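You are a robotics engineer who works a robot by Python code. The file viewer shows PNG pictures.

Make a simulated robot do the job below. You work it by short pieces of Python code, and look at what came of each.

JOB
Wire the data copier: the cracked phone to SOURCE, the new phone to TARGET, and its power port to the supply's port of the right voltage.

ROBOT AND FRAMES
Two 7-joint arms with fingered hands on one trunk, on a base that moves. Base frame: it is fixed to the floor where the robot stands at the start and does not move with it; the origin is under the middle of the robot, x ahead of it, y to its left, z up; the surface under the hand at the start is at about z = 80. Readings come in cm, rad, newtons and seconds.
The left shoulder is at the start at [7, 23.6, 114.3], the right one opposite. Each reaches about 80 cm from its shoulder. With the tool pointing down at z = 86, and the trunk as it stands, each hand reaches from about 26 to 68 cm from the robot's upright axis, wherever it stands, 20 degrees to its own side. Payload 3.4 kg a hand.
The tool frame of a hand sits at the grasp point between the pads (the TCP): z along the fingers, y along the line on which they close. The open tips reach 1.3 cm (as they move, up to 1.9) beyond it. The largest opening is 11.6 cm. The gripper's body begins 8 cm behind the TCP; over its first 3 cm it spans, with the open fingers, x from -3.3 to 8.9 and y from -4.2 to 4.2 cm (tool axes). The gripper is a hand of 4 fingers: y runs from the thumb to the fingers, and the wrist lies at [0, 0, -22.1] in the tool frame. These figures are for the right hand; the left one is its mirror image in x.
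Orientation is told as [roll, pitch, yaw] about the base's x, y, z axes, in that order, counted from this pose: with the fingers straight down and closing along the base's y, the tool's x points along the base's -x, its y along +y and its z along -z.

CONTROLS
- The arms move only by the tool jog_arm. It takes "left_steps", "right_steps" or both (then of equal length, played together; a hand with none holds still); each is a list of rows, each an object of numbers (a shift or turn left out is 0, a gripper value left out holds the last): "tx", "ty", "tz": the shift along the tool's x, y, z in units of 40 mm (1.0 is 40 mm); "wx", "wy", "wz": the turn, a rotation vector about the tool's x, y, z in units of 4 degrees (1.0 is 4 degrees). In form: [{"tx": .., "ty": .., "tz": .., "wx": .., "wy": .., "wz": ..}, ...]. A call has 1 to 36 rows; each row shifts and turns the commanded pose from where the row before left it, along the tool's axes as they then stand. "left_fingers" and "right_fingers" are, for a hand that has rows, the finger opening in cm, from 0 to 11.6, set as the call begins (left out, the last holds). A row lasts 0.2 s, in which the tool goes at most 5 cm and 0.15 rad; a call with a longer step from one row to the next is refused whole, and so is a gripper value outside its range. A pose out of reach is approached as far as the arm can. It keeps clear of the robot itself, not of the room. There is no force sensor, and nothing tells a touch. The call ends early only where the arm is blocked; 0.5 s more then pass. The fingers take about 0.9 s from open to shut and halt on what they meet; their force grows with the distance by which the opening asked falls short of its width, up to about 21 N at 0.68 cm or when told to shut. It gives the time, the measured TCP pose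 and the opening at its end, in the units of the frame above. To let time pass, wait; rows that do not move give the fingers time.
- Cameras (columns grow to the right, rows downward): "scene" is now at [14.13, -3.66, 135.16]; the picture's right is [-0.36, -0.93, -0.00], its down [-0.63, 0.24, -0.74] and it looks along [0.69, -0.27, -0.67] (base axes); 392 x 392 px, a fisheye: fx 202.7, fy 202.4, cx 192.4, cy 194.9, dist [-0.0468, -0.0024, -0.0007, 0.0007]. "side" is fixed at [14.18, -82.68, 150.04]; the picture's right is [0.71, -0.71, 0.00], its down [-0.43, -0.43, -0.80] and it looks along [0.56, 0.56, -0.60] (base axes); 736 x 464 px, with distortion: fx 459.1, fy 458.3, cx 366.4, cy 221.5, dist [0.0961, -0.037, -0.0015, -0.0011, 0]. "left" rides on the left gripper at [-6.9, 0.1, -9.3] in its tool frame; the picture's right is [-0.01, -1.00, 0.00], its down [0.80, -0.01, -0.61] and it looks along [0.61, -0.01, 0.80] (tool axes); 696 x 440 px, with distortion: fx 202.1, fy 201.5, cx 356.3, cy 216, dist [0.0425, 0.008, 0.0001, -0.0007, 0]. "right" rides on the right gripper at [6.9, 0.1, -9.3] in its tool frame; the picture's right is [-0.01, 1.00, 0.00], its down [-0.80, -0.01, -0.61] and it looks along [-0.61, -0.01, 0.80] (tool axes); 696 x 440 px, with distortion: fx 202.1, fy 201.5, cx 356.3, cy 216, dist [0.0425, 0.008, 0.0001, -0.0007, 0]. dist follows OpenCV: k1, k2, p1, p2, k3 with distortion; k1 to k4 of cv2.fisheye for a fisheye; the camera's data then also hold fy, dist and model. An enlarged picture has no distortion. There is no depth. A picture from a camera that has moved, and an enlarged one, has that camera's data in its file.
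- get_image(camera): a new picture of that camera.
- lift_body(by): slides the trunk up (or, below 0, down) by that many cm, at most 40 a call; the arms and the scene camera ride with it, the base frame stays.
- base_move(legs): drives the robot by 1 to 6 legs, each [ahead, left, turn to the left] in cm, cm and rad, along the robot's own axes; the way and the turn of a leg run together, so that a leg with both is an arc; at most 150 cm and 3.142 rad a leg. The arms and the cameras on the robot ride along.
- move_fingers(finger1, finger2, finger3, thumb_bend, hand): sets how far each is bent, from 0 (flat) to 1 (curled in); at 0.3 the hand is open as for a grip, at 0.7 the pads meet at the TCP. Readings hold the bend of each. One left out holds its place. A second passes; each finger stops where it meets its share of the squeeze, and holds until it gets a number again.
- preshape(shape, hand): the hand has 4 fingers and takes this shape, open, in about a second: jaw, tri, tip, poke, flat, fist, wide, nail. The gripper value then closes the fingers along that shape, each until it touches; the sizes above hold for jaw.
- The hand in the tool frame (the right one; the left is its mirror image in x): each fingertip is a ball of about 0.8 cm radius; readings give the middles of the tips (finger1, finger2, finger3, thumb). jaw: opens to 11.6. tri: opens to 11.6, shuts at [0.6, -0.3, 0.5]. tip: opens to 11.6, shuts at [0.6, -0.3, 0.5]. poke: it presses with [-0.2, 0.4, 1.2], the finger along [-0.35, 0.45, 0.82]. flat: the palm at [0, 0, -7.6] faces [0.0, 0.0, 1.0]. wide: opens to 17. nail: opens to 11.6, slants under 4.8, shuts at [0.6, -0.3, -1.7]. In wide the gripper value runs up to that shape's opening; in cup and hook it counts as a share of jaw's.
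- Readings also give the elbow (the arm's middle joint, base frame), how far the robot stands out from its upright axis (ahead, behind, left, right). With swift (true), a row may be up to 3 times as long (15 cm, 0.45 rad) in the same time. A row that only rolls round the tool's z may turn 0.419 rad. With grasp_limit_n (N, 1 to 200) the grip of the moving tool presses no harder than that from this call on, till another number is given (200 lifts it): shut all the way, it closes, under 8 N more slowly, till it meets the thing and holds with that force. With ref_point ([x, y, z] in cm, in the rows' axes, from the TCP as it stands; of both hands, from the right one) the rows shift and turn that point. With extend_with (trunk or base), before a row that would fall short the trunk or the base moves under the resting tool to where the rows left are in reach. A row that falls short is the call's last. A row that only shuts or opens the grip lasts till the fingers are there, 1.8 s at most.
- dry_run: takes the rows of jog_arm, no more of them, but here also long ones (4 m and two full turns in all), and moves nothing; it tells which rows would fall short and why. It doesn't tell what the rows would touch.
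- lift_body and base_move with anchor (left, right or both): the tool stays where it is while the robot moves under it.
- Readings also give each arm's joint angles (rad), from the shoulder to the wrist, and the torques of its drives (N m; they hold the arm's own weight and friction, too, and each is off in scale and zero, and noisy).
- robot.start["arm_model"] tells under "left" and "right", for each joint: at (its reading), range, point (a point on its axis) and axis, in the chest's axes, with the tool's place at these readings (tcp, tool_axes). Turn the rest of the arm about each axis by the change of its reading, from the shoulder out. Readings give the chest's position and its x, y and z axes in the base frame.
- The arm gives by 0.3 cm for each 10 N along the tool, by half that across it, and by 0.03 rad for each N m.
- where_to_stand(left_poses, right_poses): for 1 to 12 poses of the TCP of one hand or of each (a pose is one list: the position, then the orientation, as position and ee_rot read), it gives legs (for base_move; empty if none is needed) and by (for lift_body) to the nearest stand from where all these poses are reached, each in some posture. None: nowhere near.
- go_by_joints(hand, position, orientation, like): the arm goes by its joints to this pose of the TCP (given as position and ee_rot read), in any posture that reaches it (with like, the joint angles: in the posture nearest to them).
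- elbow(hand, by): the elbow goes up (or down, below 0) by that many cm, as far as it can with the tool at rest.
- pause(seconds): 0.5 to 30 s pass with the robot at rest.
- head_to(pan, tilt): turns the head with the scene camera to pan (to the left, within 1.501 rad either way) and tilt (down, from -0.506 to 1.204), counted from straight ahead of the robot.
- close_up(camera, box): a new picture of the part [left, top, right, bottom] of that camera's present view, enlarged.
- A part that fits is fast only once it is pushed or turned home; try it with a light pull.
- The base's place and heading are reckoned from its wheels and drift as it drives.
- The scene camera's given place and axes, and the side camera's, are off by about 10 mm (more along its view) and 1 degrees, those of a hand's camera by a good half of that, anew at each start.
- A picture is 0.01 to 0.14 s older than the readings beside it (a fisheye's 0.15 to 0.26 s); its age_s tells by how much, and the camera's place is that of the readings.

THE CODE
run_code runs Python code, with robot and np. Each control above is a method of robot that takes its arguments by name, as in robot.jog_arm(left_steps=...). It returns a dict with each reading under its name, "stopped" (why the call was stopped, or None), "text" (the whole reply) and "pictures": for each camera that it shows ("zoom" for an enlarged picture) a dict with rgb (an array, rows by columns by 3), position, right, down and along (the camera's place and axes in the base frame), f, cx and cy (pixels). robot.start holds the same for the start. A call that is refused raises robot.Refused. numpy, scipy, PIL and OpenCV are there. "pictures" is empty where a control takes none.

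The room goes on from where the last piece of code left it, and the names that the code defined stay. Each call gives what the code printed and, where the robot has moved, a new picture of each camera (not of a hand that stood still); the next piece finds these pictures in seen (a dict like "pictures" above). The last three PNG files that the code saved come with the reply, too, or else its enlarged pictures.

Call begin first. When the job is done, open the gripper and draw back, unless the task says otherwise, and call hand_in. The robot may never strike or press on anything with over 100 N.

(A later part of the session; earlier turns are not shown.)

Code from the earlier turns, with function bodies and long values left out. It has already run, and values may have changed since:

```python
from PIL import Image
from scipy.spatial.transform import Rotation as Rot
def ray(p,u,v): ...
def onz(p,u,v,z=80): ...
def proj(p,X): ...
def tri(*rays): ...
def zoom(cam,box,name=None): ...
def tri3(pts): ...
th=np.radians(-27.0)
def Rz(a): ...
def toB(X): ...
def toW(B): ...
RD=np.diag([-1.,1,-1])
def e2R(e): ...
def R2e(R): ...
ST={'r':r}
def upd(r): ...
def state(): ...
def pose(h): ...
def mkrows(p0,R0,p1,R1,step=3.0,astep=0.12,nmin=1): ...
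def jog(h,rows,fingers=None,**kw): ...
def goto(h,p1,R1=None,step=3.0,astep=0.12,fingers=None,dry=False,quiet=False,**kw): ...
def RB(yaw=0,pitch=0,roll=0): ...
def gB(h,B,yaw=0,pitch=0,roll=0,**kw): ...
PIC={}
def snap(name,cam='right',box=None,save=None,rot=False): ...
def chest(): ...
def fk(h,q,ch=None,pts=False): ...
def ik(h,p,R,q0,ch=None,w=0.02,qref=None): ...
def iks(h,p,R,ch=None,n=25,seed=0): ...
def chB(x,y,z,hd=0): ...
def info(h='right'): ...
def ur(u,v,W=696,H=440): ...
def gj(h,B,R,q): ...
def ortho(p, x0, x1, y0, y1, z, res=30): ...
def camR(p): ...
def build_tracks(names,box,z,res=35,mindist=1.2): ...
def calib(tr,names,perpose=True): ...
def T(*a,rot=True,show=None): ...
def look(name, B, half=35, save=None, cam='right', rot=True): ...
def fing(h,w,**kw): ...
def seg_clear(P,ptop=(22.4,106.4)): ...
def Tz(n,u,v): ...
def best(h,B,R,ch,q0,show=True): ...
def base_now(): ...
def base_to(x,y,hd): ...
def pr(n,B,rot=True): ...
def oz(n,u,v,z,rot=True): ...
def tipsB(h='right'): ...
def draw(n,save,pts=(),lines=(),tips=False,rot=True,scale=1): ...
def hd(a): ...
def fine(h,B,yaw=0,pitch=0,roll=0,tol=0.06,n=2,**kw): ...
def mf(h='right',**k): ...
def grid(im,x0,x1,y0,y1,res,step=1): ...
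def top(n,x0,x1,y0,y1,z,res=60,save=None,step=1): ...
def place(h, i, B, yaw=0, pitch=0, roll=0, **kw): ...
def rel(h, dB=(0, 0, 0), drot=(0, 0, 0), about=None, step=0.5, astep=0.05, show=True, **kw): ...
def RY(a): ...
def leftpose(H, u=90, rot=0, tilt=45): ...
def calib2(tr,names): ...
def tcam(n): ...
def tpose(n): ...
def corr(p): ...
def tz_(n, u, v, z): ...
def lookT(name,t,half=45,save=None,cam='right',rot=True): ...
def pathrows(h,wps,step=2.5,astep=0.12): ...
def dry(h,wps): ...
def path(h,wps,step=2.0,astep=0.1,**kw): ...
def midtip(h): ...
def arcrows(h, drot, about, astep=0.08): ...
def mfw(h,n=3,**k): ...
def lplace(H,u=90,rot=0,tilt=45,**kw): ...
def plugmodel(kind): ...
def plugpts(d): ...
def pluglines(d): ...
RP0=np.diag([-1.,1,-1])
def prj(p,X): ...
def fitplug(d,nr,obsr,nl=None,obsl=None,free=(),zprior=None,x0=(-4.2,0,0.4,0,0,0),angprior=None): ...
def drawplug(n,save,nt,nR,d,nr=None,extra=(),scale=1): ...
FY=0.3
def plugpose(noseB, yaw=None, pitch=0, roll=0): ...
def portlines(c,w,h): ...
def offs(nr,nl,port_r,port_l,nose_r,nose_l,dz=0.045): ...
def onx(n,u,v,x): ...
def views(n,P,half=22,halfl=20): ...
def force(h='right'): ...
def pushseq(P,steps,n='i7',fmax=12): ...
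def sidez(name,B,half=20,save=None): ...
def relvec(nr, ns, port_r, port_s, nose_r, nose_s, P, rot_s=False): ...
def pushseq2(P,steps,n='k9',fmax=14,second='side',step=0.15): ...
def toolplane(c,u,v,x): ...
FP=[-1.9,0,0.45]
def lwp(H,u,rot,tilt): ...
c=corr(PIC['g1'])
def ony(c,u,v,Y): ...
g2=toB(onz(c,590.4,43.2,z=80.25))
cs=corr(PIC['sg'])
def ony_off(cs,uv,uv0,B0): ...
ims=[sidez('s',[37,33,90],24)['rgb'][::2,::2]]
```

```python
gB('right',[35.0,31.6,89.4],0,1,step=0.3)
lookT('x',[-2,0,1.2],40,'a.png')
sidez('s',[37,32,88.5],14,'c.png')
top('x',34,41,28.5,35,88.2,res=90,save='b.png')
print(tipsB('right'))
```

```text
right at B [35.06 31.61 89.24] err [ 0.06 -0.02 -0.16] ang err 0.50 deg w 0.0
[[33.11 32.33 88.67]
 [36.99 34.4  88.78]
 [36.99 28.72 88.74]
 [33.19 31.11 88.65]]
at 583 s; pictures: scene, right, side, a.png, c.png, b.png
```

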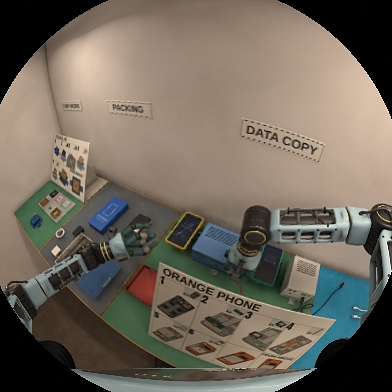

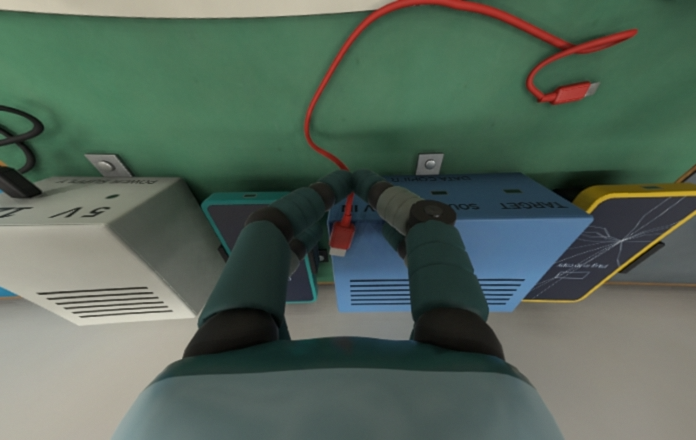

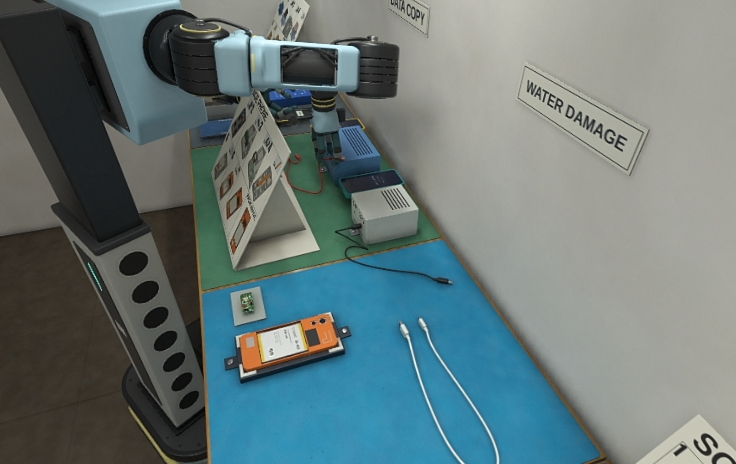

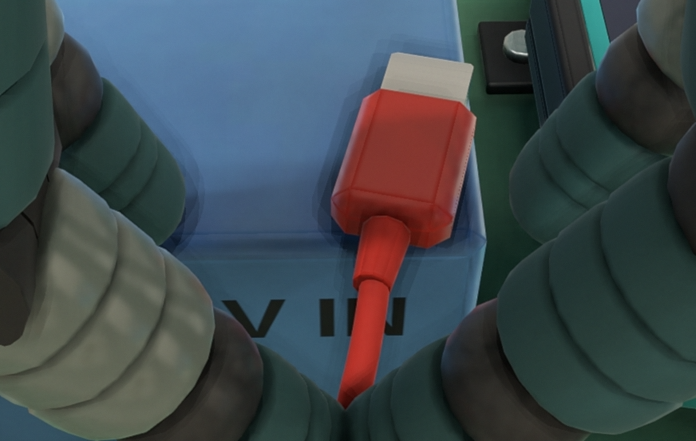

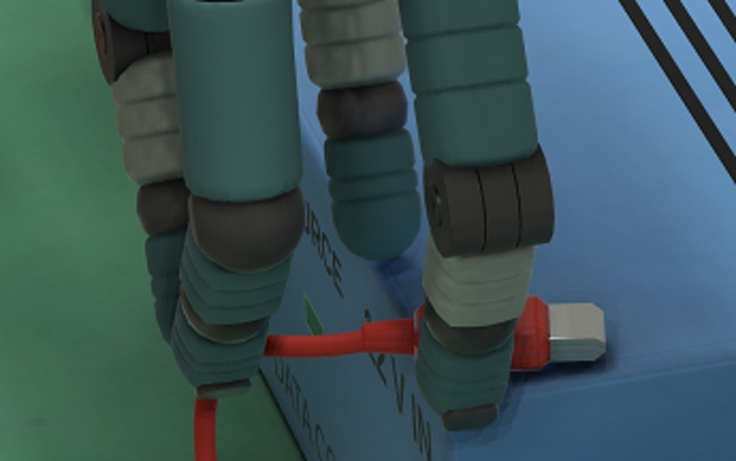

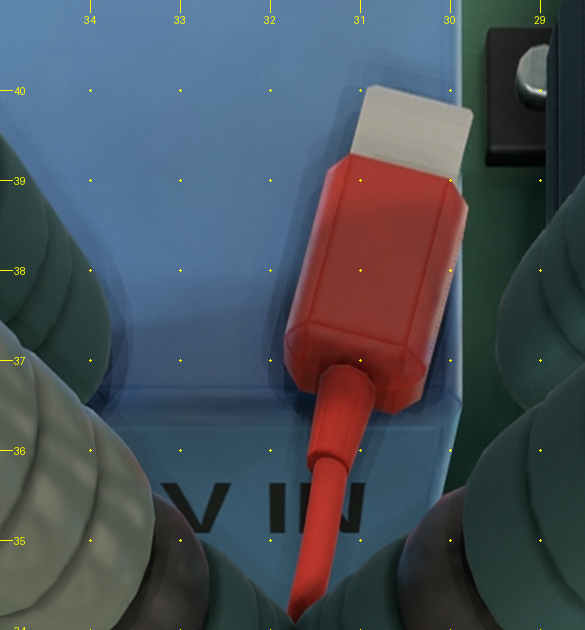

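```python
print('apex',oz('x',486,240,87.25), 'edge',oz('x',250,240,87.4),oz('x',250,258,87.15),oz('x',470,100,87.3))
place('right',FP,[37.15,31.6,88.5],0,1,n=0,step=0.3)
mf('right',finger2=0.61,finger3=0.61)
mfw('right',finger2=0.63,finger3=0.632)
print(tipsB('right'))
lookT('x',[-2,0,1.2],40,'a.png')
sidez('s',[37,32,88.5],14,'c.png')
```

```text
apex [37.26 29.69 87.25] edge [37.2  32.96 87.4 ] [37.08 32.97 87.15] [39.94 29.68 87.3 ]
right at [35.33 31.68 89.25] err [0.07 0.08 0.27] ang [-0.17 -0.08 -0.38] None
[0.7, 0.56, 0.6, 0.7] [[1.94, 0.72, 0.6], [-1.86, 2.86, 0.35], [-1.84, -2.33, 0.45], [1.86, -0.5, 0.61]]
[0.7, 0.56, 0.62, 0.7] [[1.94, 0.72, 0.6], [-1.86, 2.86, 0.35], [-1.88, -1.86, 0.48], [1.86, -0.5, 0.61]]
[[33.41 32.42 88.65]
 [37.23 34.52 88.84]
 [37.21 29.8  88.72]
 [33.48 31.2  88.64]]
at 587 s; pictures: scene, side, a.png, c.png
```

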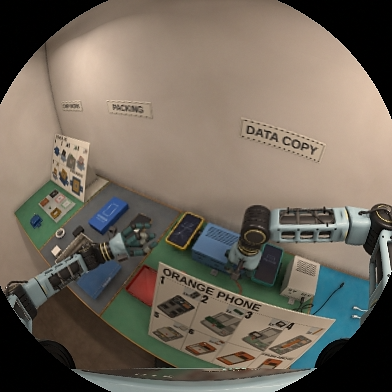

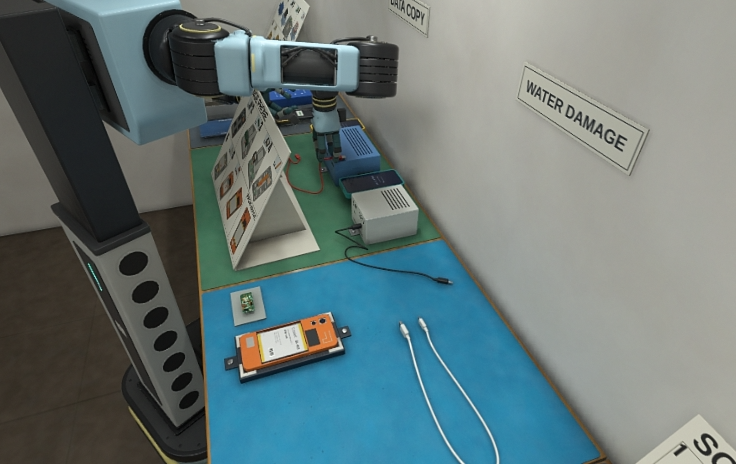

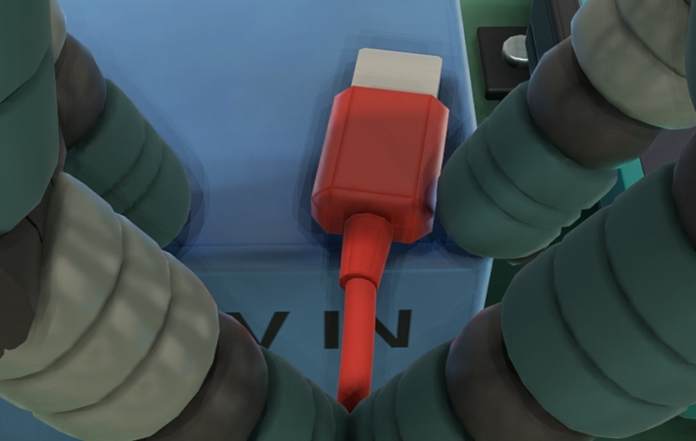

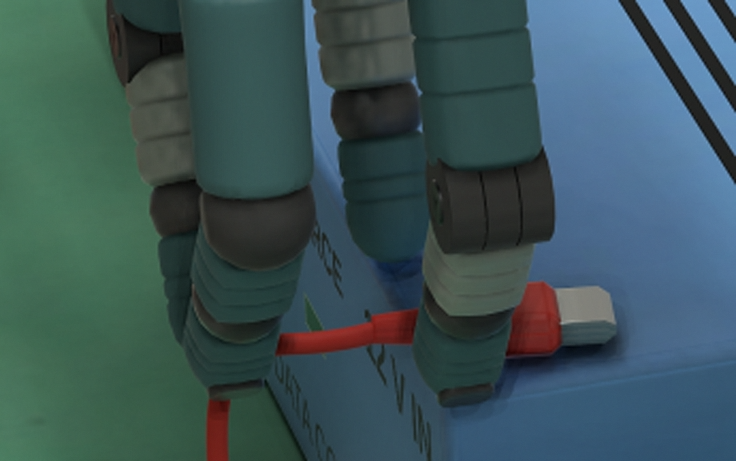

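```python
print('apex',oz('x',490,252,87.8), 'edge',oz('x',250,250,87.9),oz('x',250,268,87.65),oz('x',473,100,87.8))
rel('right',[0,0,0.5],step=0.25)
mfw('right',finger2=0.632,finger3=0.634)
print(tipsB('right'))
place('right',FP,[37.3,31.3,88.97],20,1,n=0,step=0.3,astep=0.04)
place('right',FP,[37.25,30.6,88.97],45,1,n=0,step=0.3,astep=0.04)
print(tipsB('right'))
lookT('x',[-2,0,1.2],40,'a.png')
top('x',34,41,27.5,34,88.5,res=90,save='b.png')
sidez('s',[37,31,88.5],14,'c.png')
```

```text
apex [36.9  29.81 87.8 ] edge [36.92 32.94 87.9 ] [36.81 32.95 87.65] [39.7  29.76 87.8 ]
right [35.25 31.7  89.56] rpy [-0.11  0.97 -0.5 ] w 0.0
[0.7, 0.63, 0.63, 0.7] [[1.94, 0.72, 0.6], [-1.9, 1.76, 0.52], [-1.88, -1.86, 0.48], [1.86, -0.5, 0.61]]
[[33.33 32.42 88.97]
 [37.18 33.43 88.98]
 [37.12 29.81 89.04]
 [33.39 31.2  88.96]]
right at [35.62 30.49 89.47] err [ 0.1  -0.16  0.02] ang [0.15 0.09 0.18] None
right at [36.   29.23 89.5 ] err [ 0.09 -0.03  0.05] ang [0.06 0.02 0.05] None
[[34.12 28.36 88.93]
 [36.09 31.81 88.95]
 [38.64 29.24 88.99]
 [35.04 27.55 88.92]]
at 595 s; pictures: scene, right, side, a.png, b.png, c.png
```

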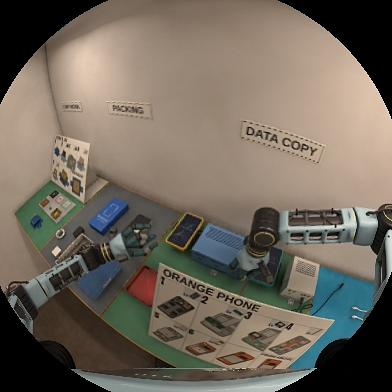

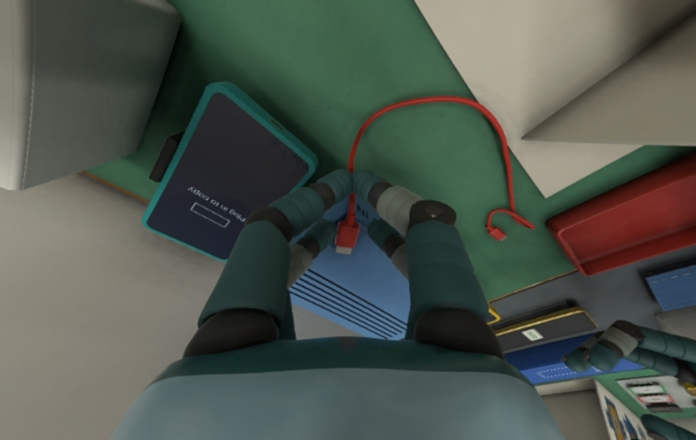

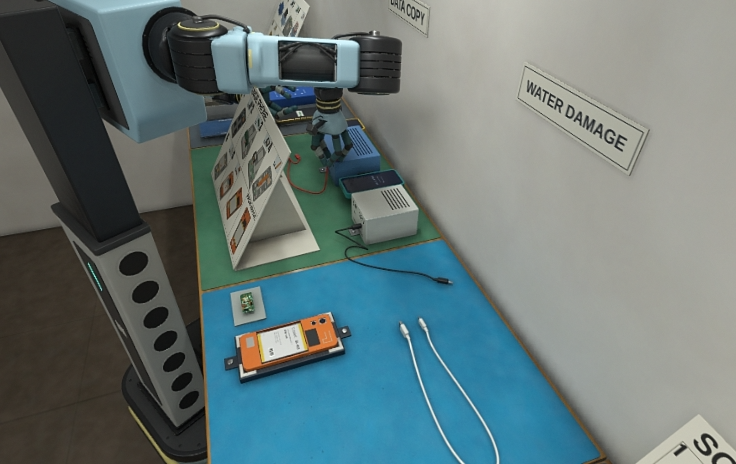

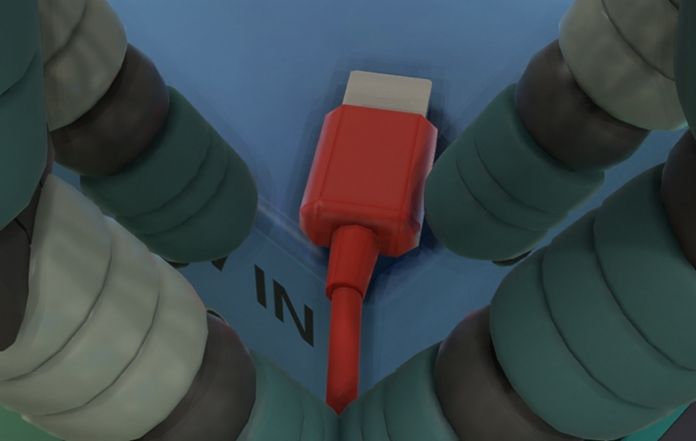

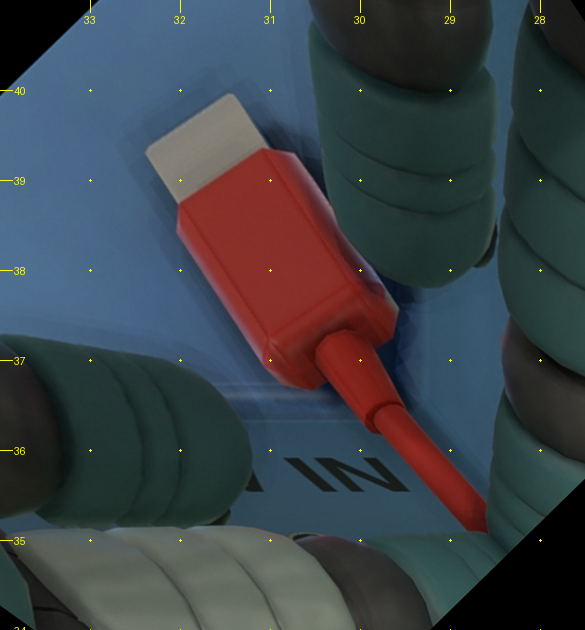

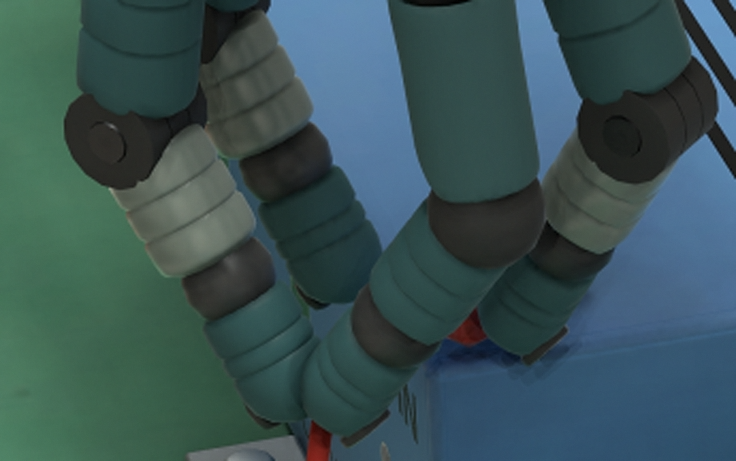

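```python
place('right',FP,[36.92,30.0,88.95],42,1,n=0,step=0.2,astep=0.04)
place('right',FP,[36.92,30.0,88.4],42,1,n=0,step=0.2,astep=0.04)
print(tipsB('right'),force())
lookT('x',[-2,0,0.6],32,'a.png')
top('x',34,41,27.5,34,88.4,res=90,save='b.png')
look('xl',[37.5,30.5,88.4],12,'c.png',cam='left')
```

```text
right at [35.42 28.85 89.35] err [-0.09  0.11 -0.08] ang [-0.05  0.23  0.24] None
right at [35.33 28.89 88.87] err [-0.19  0.15 -0.01] ang [ 0.   -0.26 -0.27] None
[[33.39 28.13 88.3 ]
 [35.57 31.46 88.32]
 [37.96 28.74 88.37]
 [34.27 27.27 88.29]] [-0.08 -0.1 ]
at 597 s; pictures: scene, right, side, a.png, b.png, c.png
```

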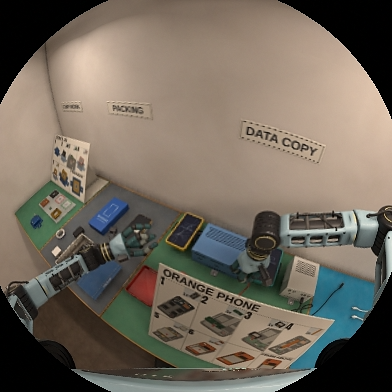

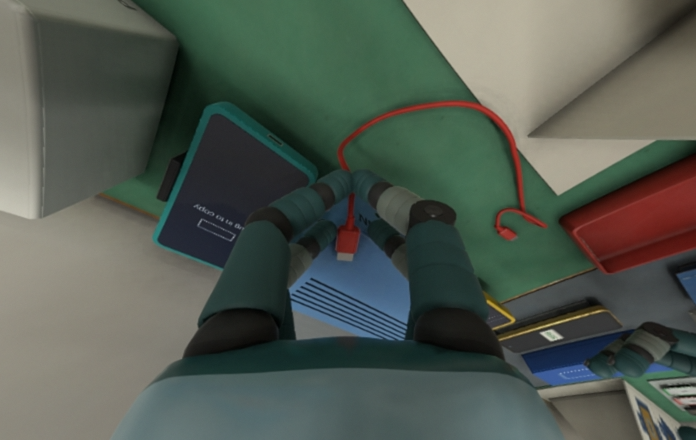

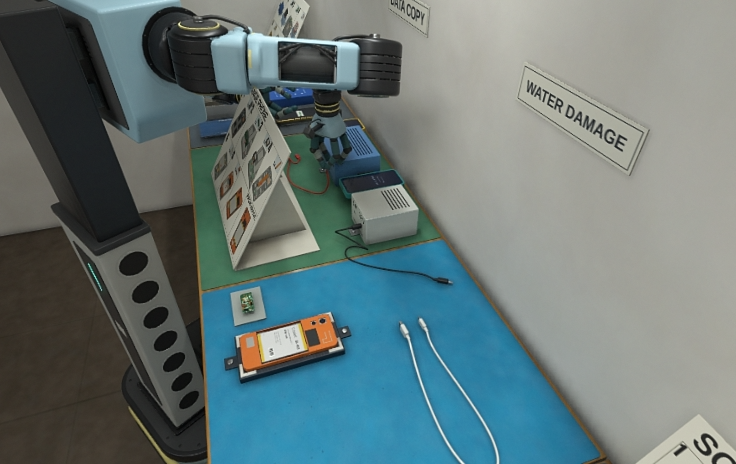

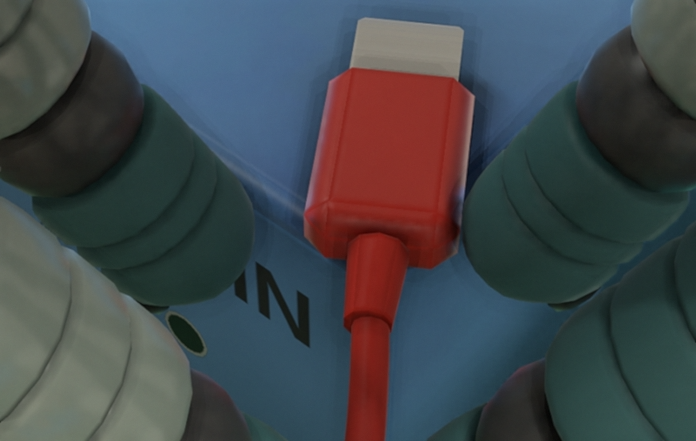

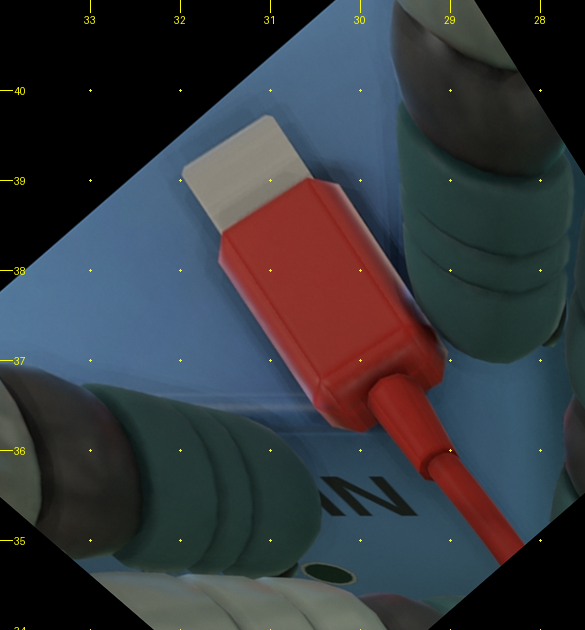

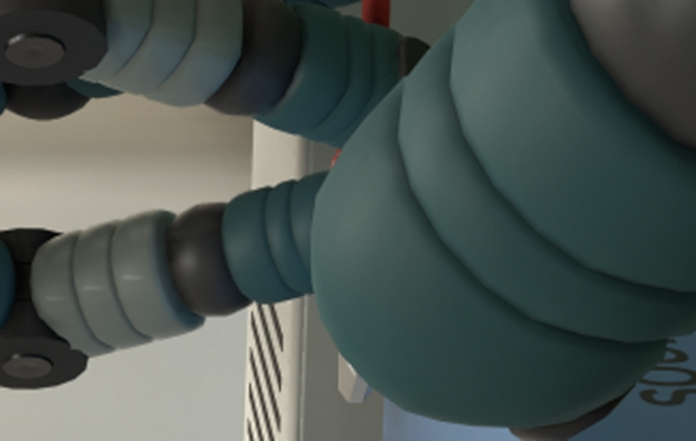

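```python
mfw('right',finger3=0.648)
rel('right',[0.15,0.0,0.05],[0,0,-7],about=FP,step=0.2,astep=0.04)
print(tipsB('right'),force())
lookT('x',[-2,0,0.6],32,'a.png')
top('x',34,41,27.5,34,88.4,res=90,save='b.png')
```

```text
[0.7, 0.63, 0.64, 0.7] [[1.94, 0.72, 0.6], [-1.9, 1.76, 0.52], [-1.94, -1.66, 0.49], [1.86, -0.5, 0.61]]
right [35.43 28.95 89.  ] rpy [-0.23  1.09 35.14] w 0.0
[[33.42 28.41 88.43]
 [35.96 31.47 88.44]
 [37.96 28.7  88.48]
 [34.19 27.46 88.43]] [-0.49 -0.75]
at 600 s; pictures: scene, right, side, a.png, b.png
```

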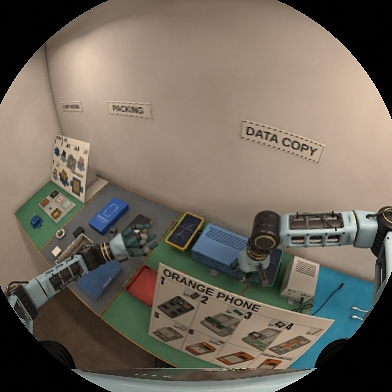

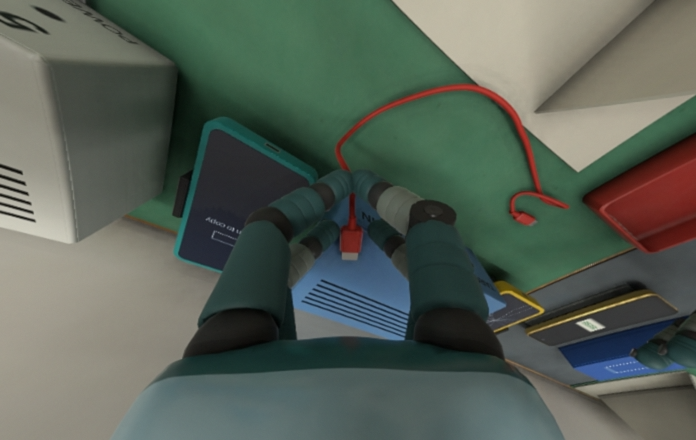

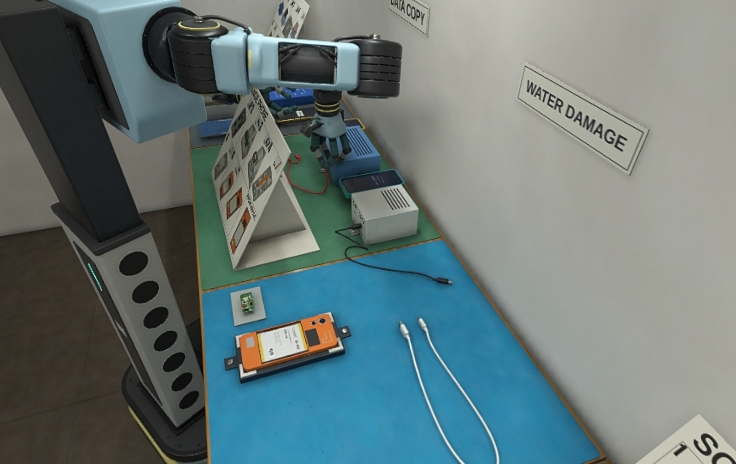

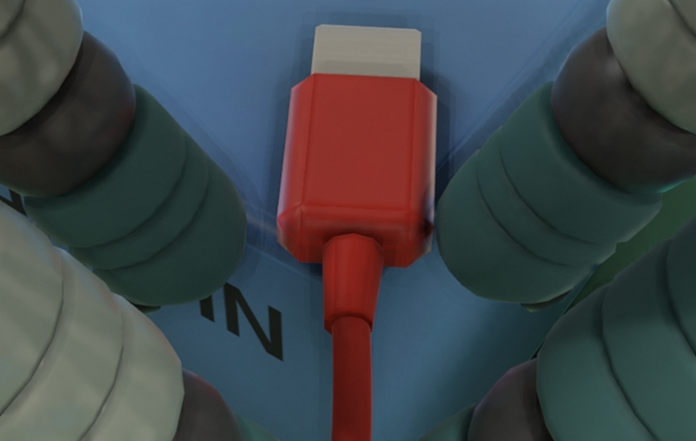

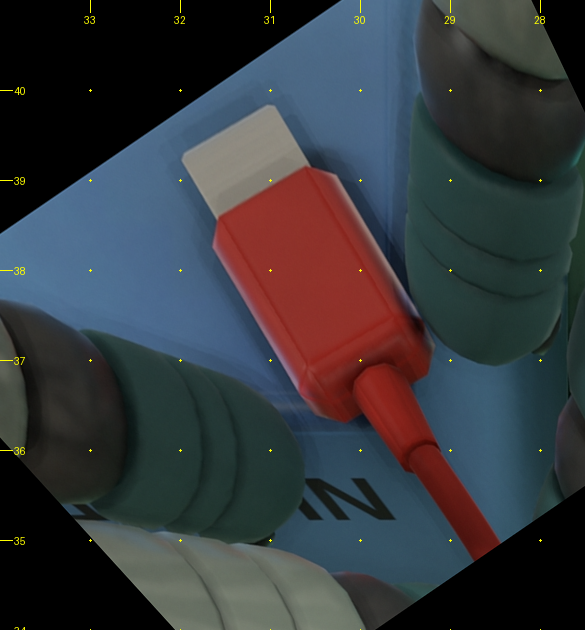

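```python
rel('right',[-0.12,0.0,-0.18],[0,0,-2],about=FP,step=0.2,astep=0.04)
mfw('right',finger2=0.645)
fing('right',0,grasp_limit_n=10)
print(tipsB('right'),force())
lookT('x',[-2.5,0,0.5],30,'a.png')
rel('right',[0,0,1.5],step=0.4)
print(ST['r']['right_fingertips'])
lookT('x2',[-2.5,0,0.5],30,'b.png')
```

```text
right [35.23 29.03 88.83] rpy [-0.11  1.09 33.02] w 0.0
[0.7, 0.64, 0.64, 0.7] [[1.94, 0.72, 0.6], [-1.88, 1.7, 0.48], [-1.94, -1.66, 0.49], [1.86, -0.5, 0.61]]
tip w 0.0 bend [0.7, 0.66, 0.66, 0.7] tips [[1.92, 0.68, 0.79], [-1.91, 1.39, 0.52], [-1.91, -1.39, 0.52], [1.85, -0.38, 0.64]]
[[33.22 28.53 88.07]
 [36.05 31.22 88.26]
 [37.56 28.89 88.27]
 [33.86 27.69 88.22]] [-0.32 -0.36]
right [35.2  29.05 90.31] rpy [-0.11  1.09 32.9 ] w 0.0
[[1.92, 0.68, 0.79], [-1.91, 1.39, 0.52], [-1.87, -1.22, 0.57], [1.85, -0.38, 0.64]]
at 604 s; pictures: scene, right, side, a.png, b.png
```

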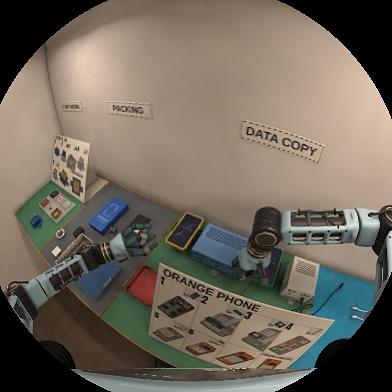

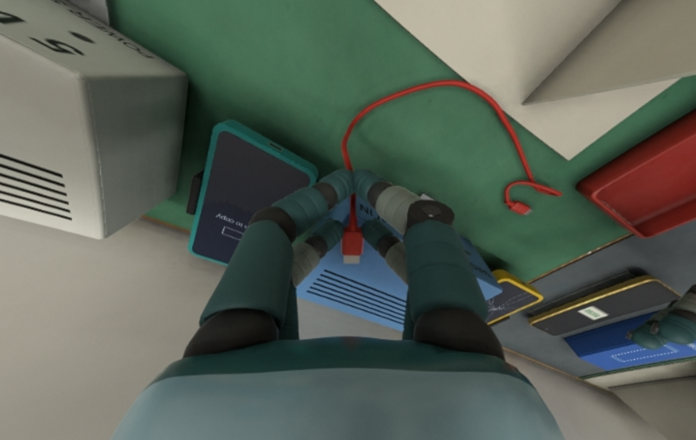

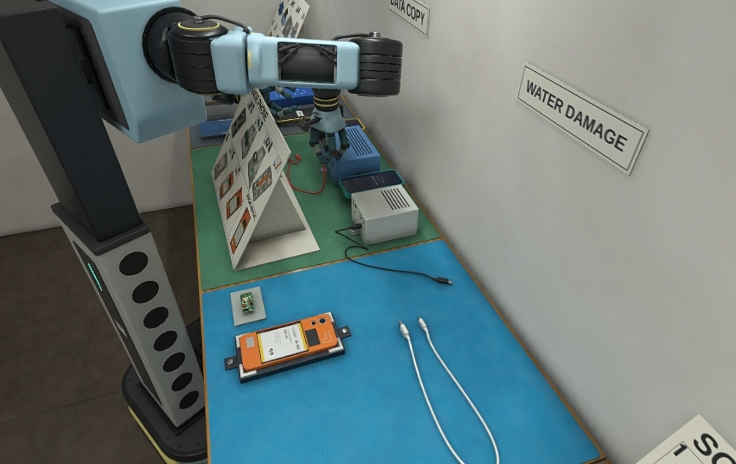

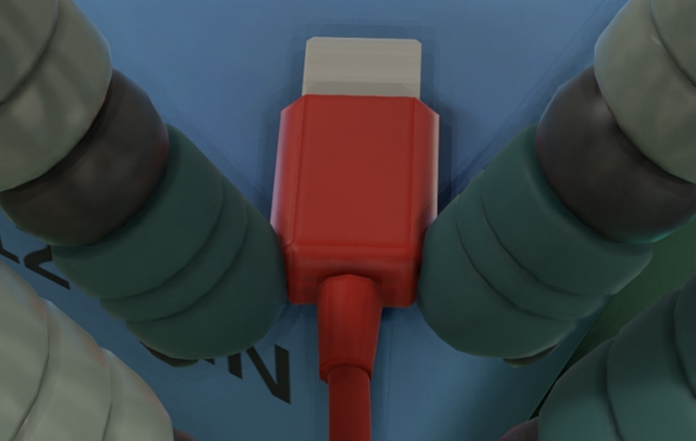

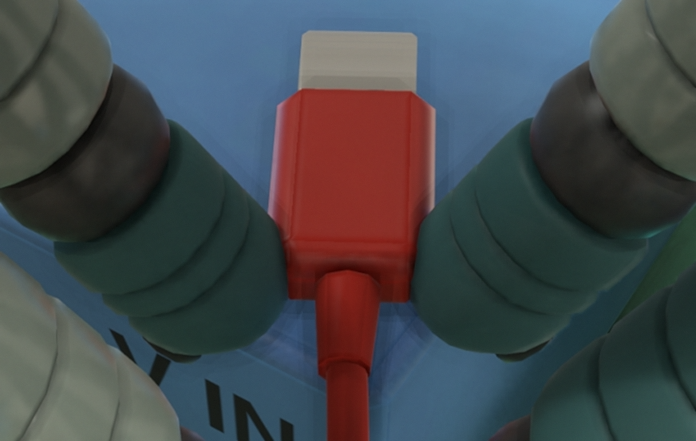

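```python
fing('right',0,grasp_limit_n=200)
path('right',[([34,33,92],RB(45,0)),([32.5,44,93.5],RB(70,0))],step=1.5)
print(ST['r']['right_fingertips'])
lookT('fr',[-3,0,0.5],24,'a.png')
p,R=pose('right');nb=toB(p+R@np.array([-3.6,0,0.5]));print(nb)
look('fl',nb,16,'b.png',cam='left')
```

```text
tip w 0.0 bend [0.7, 0.66, 0.67, 0.7] tips [[1.92, 0.68, 0.79], [-1.88, 1.28, 0.43], [-1.97, -1.21, 0.56], [1.86, -0.32, 0.51]]
right [32.64 43.95 93.63] rpy [-0.4  -0.29 69.74] | []
q [1.517, 0.304, -1.784, 1.609, 1.499, -1.344, -0.967] elbow [ 36.54  14.54 122.75] chest [ -6.77  24.01 124.9 ] clear [14.9 17.6]
[[1.92, 0.68, 0.79], [-1.88, 1.28, 0.43], [-1.97, -1.21, 0.56], [1.86, -0.32, 0.51]]
[33.89 47.32 93.15]
at 608 s; pictures: scene, right, side, a.png, b.png
```

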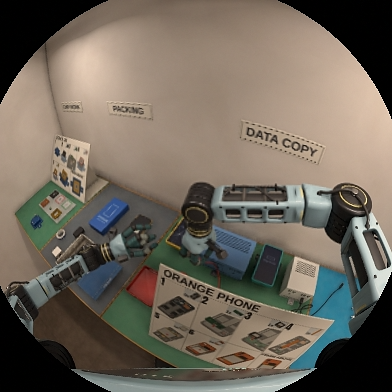

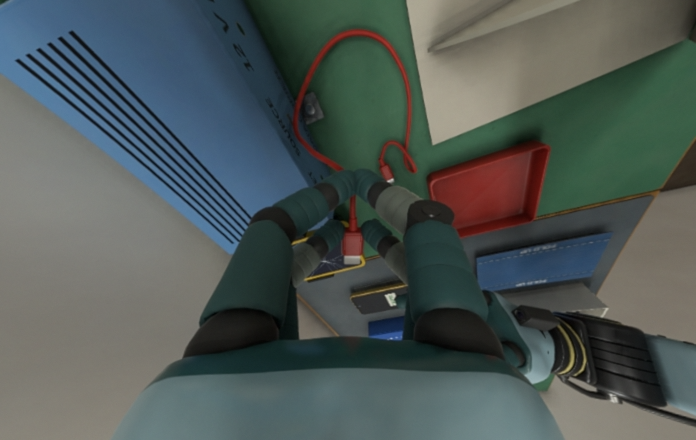

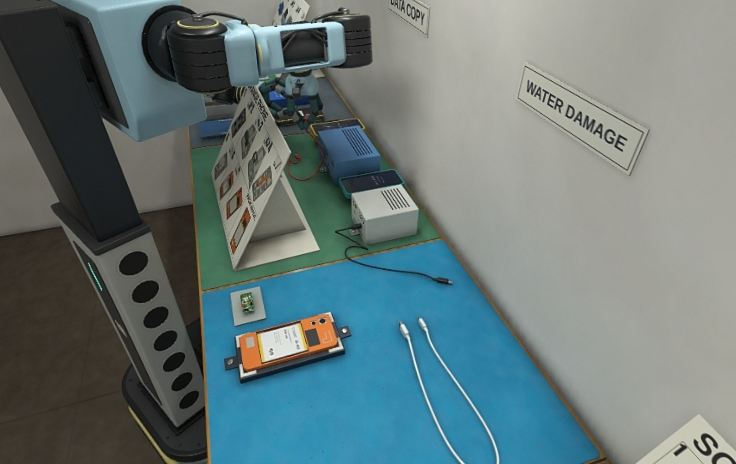

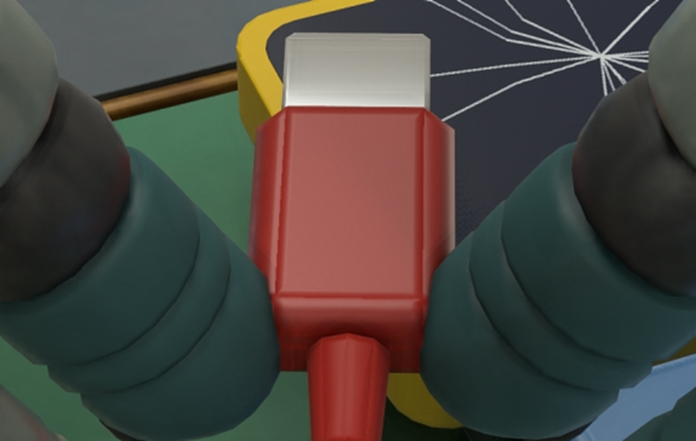

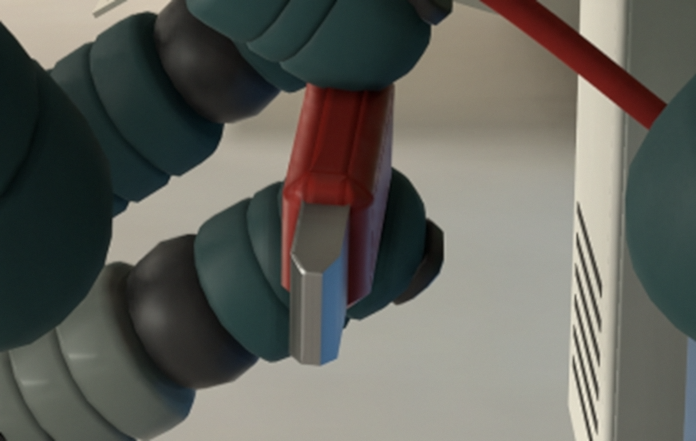

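```python
dA=plugmodel('A')
obsr={'noseTL':(291,33),'noseTR':(425,34),'bfTL':(292,117),'bfTR':(416,118),'brTL':(281,294),'brTR':(417,296)}
obsl={'noseTL':(303,273),'noseBL':(321,274),'noseTR':(301,364),'noseBR':(320,365),'tapTL':(292,255),'tapBL':(343,257),'tapBR':(338,355),'rootTL':(301,204),'rootBL':(349,206)}
dA.update(Lt=1.1,Tn=0.18,tap=0.3)
nt,nR,dA2=fitplug(dA,'fr',obsr,'fl',obsl,free=('Lt','Wt','Tt','tap','Wn','Tn','Lb','Wb','ch'),x0=(-4.7,0,0.3,0,0,0))
drawplug('fr','a.png',nt,nR,dA2); drawplug('fl','b.png',nt,nR,dA2,nr='fr')
print(RP0, FY)
```

```text
nose in tool [-4.71 -0.11  0.06] +- [0.07 0.01 0.06] rpy [-1.05 -5.07 -2.53] +- [0.29 0.42 0.14] off [ 0.17 -0.12 -0.07] {'Lt': np.float64(0.996), 'Wt': np.float64(1.14), 'Tt': np.float64(0.455), 'tap': np.float64(0.223), 'Wn': np.float64(1.089), 'Tn': np.float64(0.169), 'Lb': np.float64(2.307), 'Wb': np.float64(1.557), 'ch': np.float64(0.292)} rms 1.00
[[-1.  0.  0.]
 [ 0.  1.  0.]
 [ 0.  0. -1.]] 0.3
at 608 s; pictures: a.png, b.png
```

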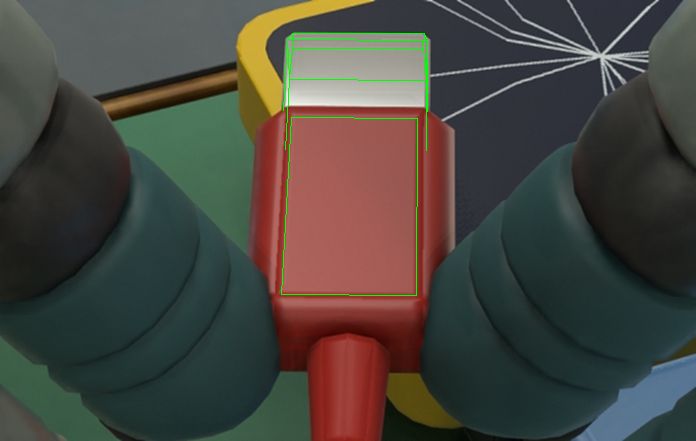

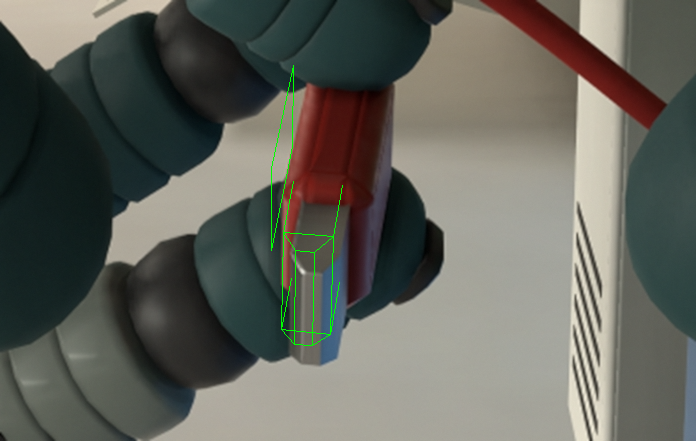

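```python
dA=dA2
mf('left',finger1=0.38,thumb_bend=0.38,finger2=0.4,finger3=0.4)
P=np.array([36.7,39.15,84.0])
p1,R1=plugpose(P+[-1.0,0,0],pitch=-1)
print(toB(p1),np.degrees(Rot.from_matrix(Rz(th).T@R1@RD).as_euler('xyz')))
path('right',[([33.3,41,91.5],RB(35,2)),(toB(p1)+[1.2,0,6.2],R1),(toB(p1)+[0,0,5.0],R1),(toB(p1)+[0,0,1.0],R1)],step=1.5)
goto('right',p1,R1,step=0.4)
print(ST['r']['right_fingertips'])
look('k',P+[-0.7,0,0],22,'a.png'); look('kl',P+[-0.7,0,0],10,'b.png',cam='left')
sidez('ks',P+[-1,0,0],12,'c.png')
```

```text
[0.38, 0.4, 0.4, 0.38] [[-1.89, 5.47, 0.46], [1.86, 5.14, 0.48], [1.84, -5.1, 0.52], [-1.96, -5.46, 0.54]]
[31.01 39.02 84.4 ] [1.23 4.02 2.93]
right [31.05 39.07 85.28] rpy [0.97 4.13 2.82] | []
q [1.361, 0.436, -1.869, 1.693, 1.389, -1.185, 0.185] elbow [ 37.08  10.26 118.62] chest [ -6.76  24.   124.86] clear [11.5 15.3]
right at B [30.99 39.14 84.35] err [ 0.04  0.11 -0.05] ang err 0.29 deg w 0.0
[[1.92, 0.68, 0.79], [-1.88, 1.28, 0.43], [-1.97, -1.21, 0.56], [1.86, -0.32, 0.51]]
at 615 s; pictures: scene, right, left, side, a.png, b.png, c.png
```

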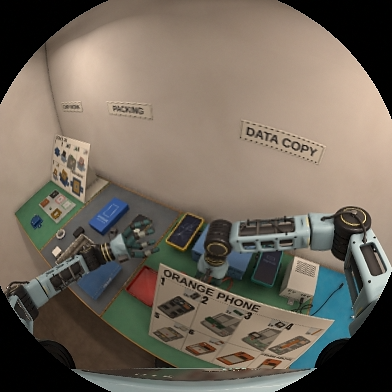

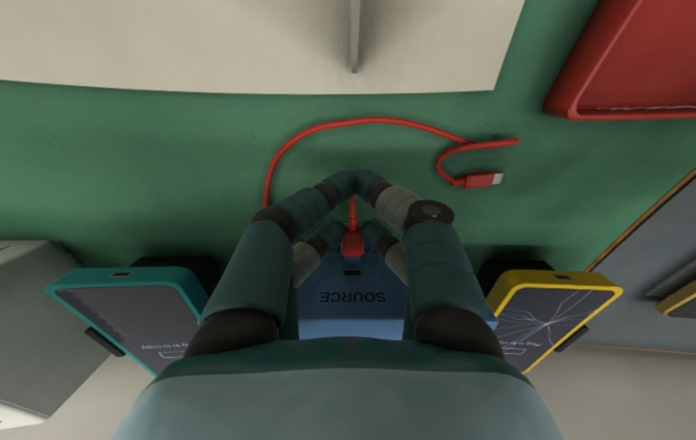

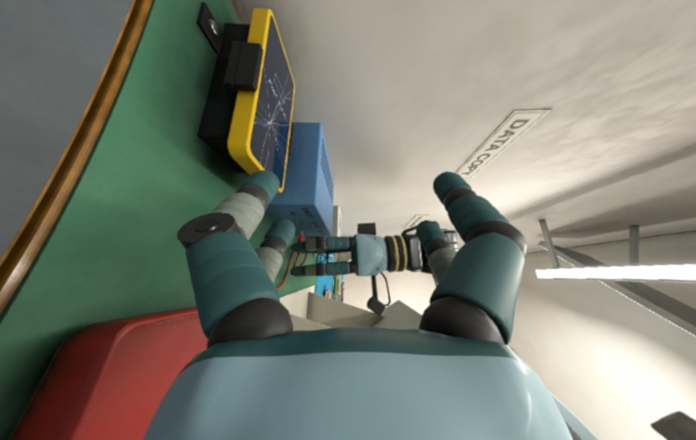

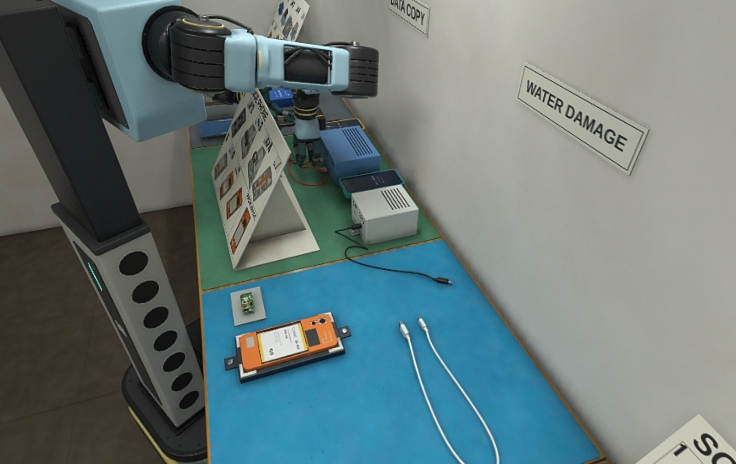

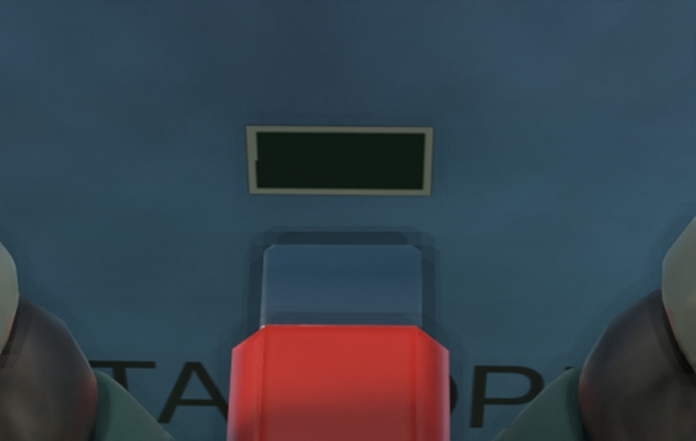

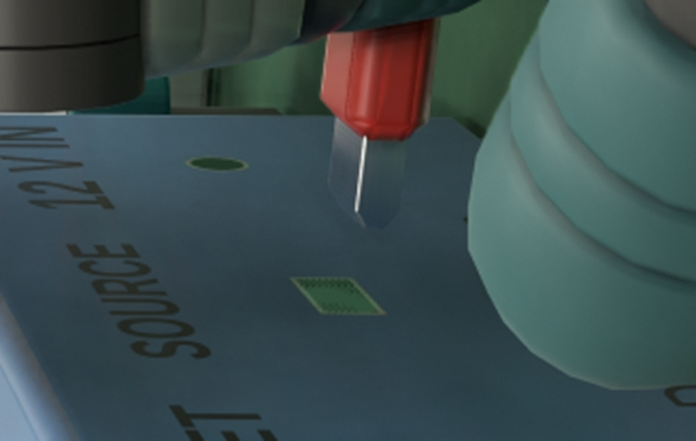

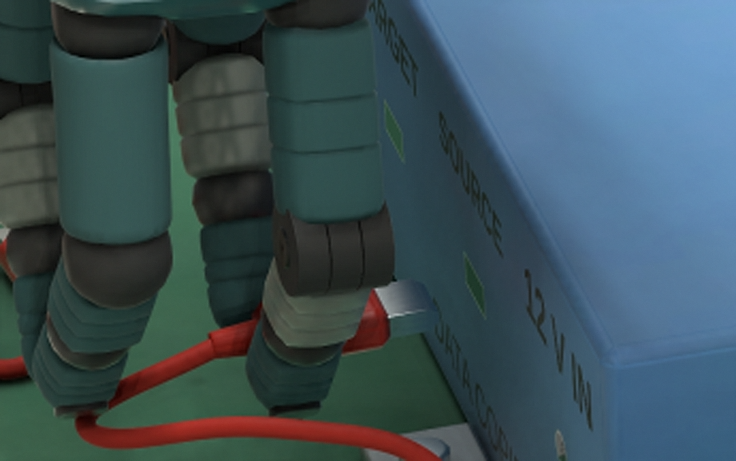

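```python
d=offs('k','kl',(339.7,161),(337,296),(341.5,245),(348.5,209.5),dz=0.085)
for nm,uv in (('TL',(246,126)),('TR',(434,127)),('BR',(431,195)),('BL',(248,194))): print(nm,onx('k',*uv,36.75))
rel('right',d-[0.35,0,0],step=0.2)
look('k',P+[-0.3,0,0],16,'a.png'); look('kl',P+[-0.4,0,0],8,'b.png',cam='left')
```

```text
port [36.76 39.22 84.  ] [0.08 0.08]
nose top edge [35.84 39.19 83.97] [0.06 0.06]
port - nose [0.92 0.04 0.12]
TL [36.75 39.95 84.25]
TR [36.75 38.5  84.25]
BR [36.75 38.5  83.57]
BL [36.75 39.97 83.56]
right [31.39 38.98 84.46] rpy [1.09 4.13 2.82] w 0.0
at 616 s; pictures: scene, right, side, a.png, b.png
```

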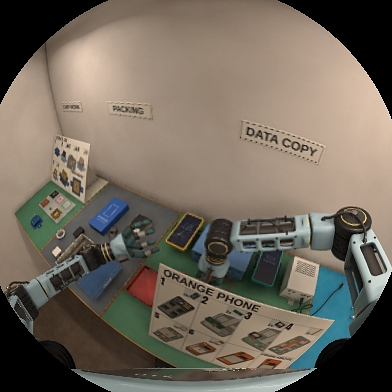

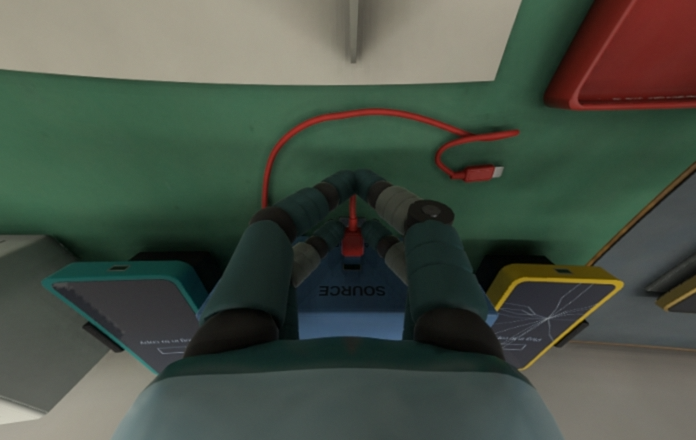

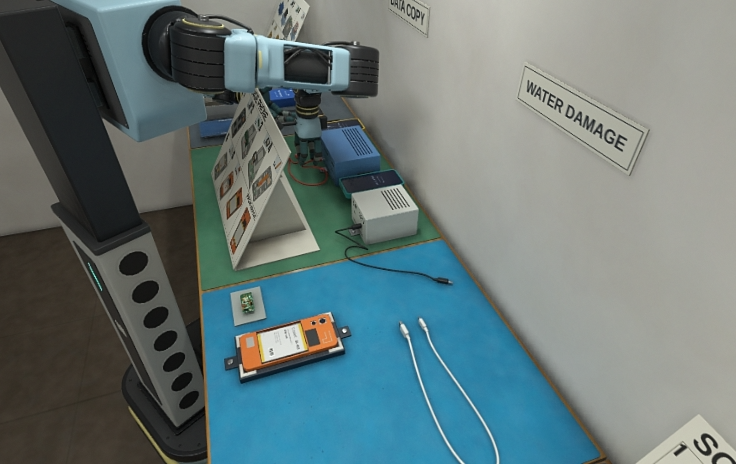

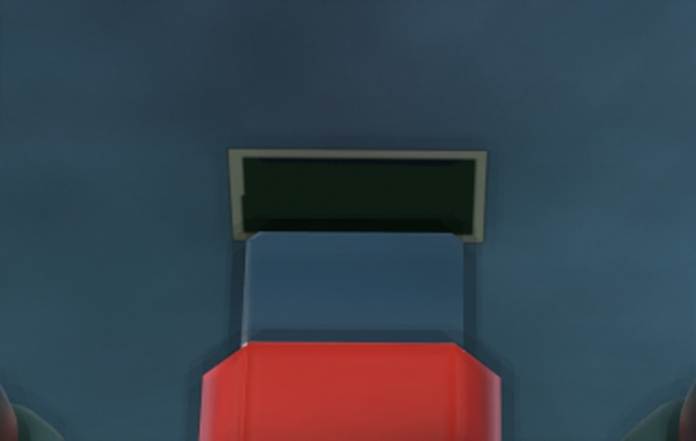

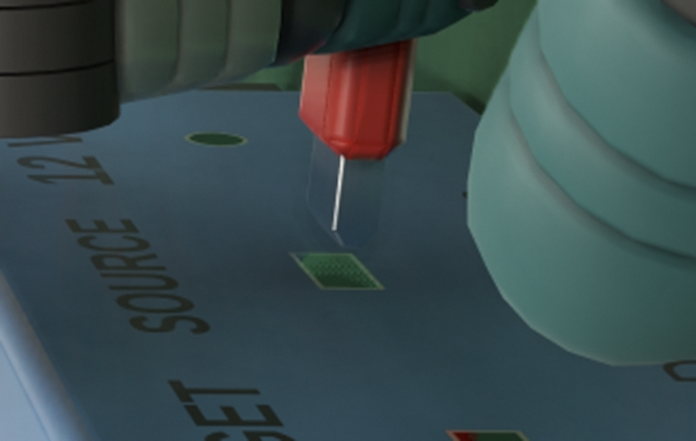

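```python
d=offs('k','kl',(357.5,196),(337,271.5),(355.5,233),(327,230),dz=0.085)
rel('right',d-[0.08,0,0],step=0.15)
print(force())
look('k',P+[-0.3,0,0],16,'a.png'); look('kl',P+[-0.4,0,0],8,'b.png',cam='left')
```

```text
port [36.8  39.1  83.96] [0.12 0.12]
nose top edge [36.34 39.1  84.11] [0.12 0.12]
port - nose [ 0.45  0.   -0.06]
right [31.7  39.07 84.51] rpy [1.03 4.13 2.88] w 0.0
[-0.69 -0.59]
at 617 s; pictures: scene, right, side, a.png, b.png
```

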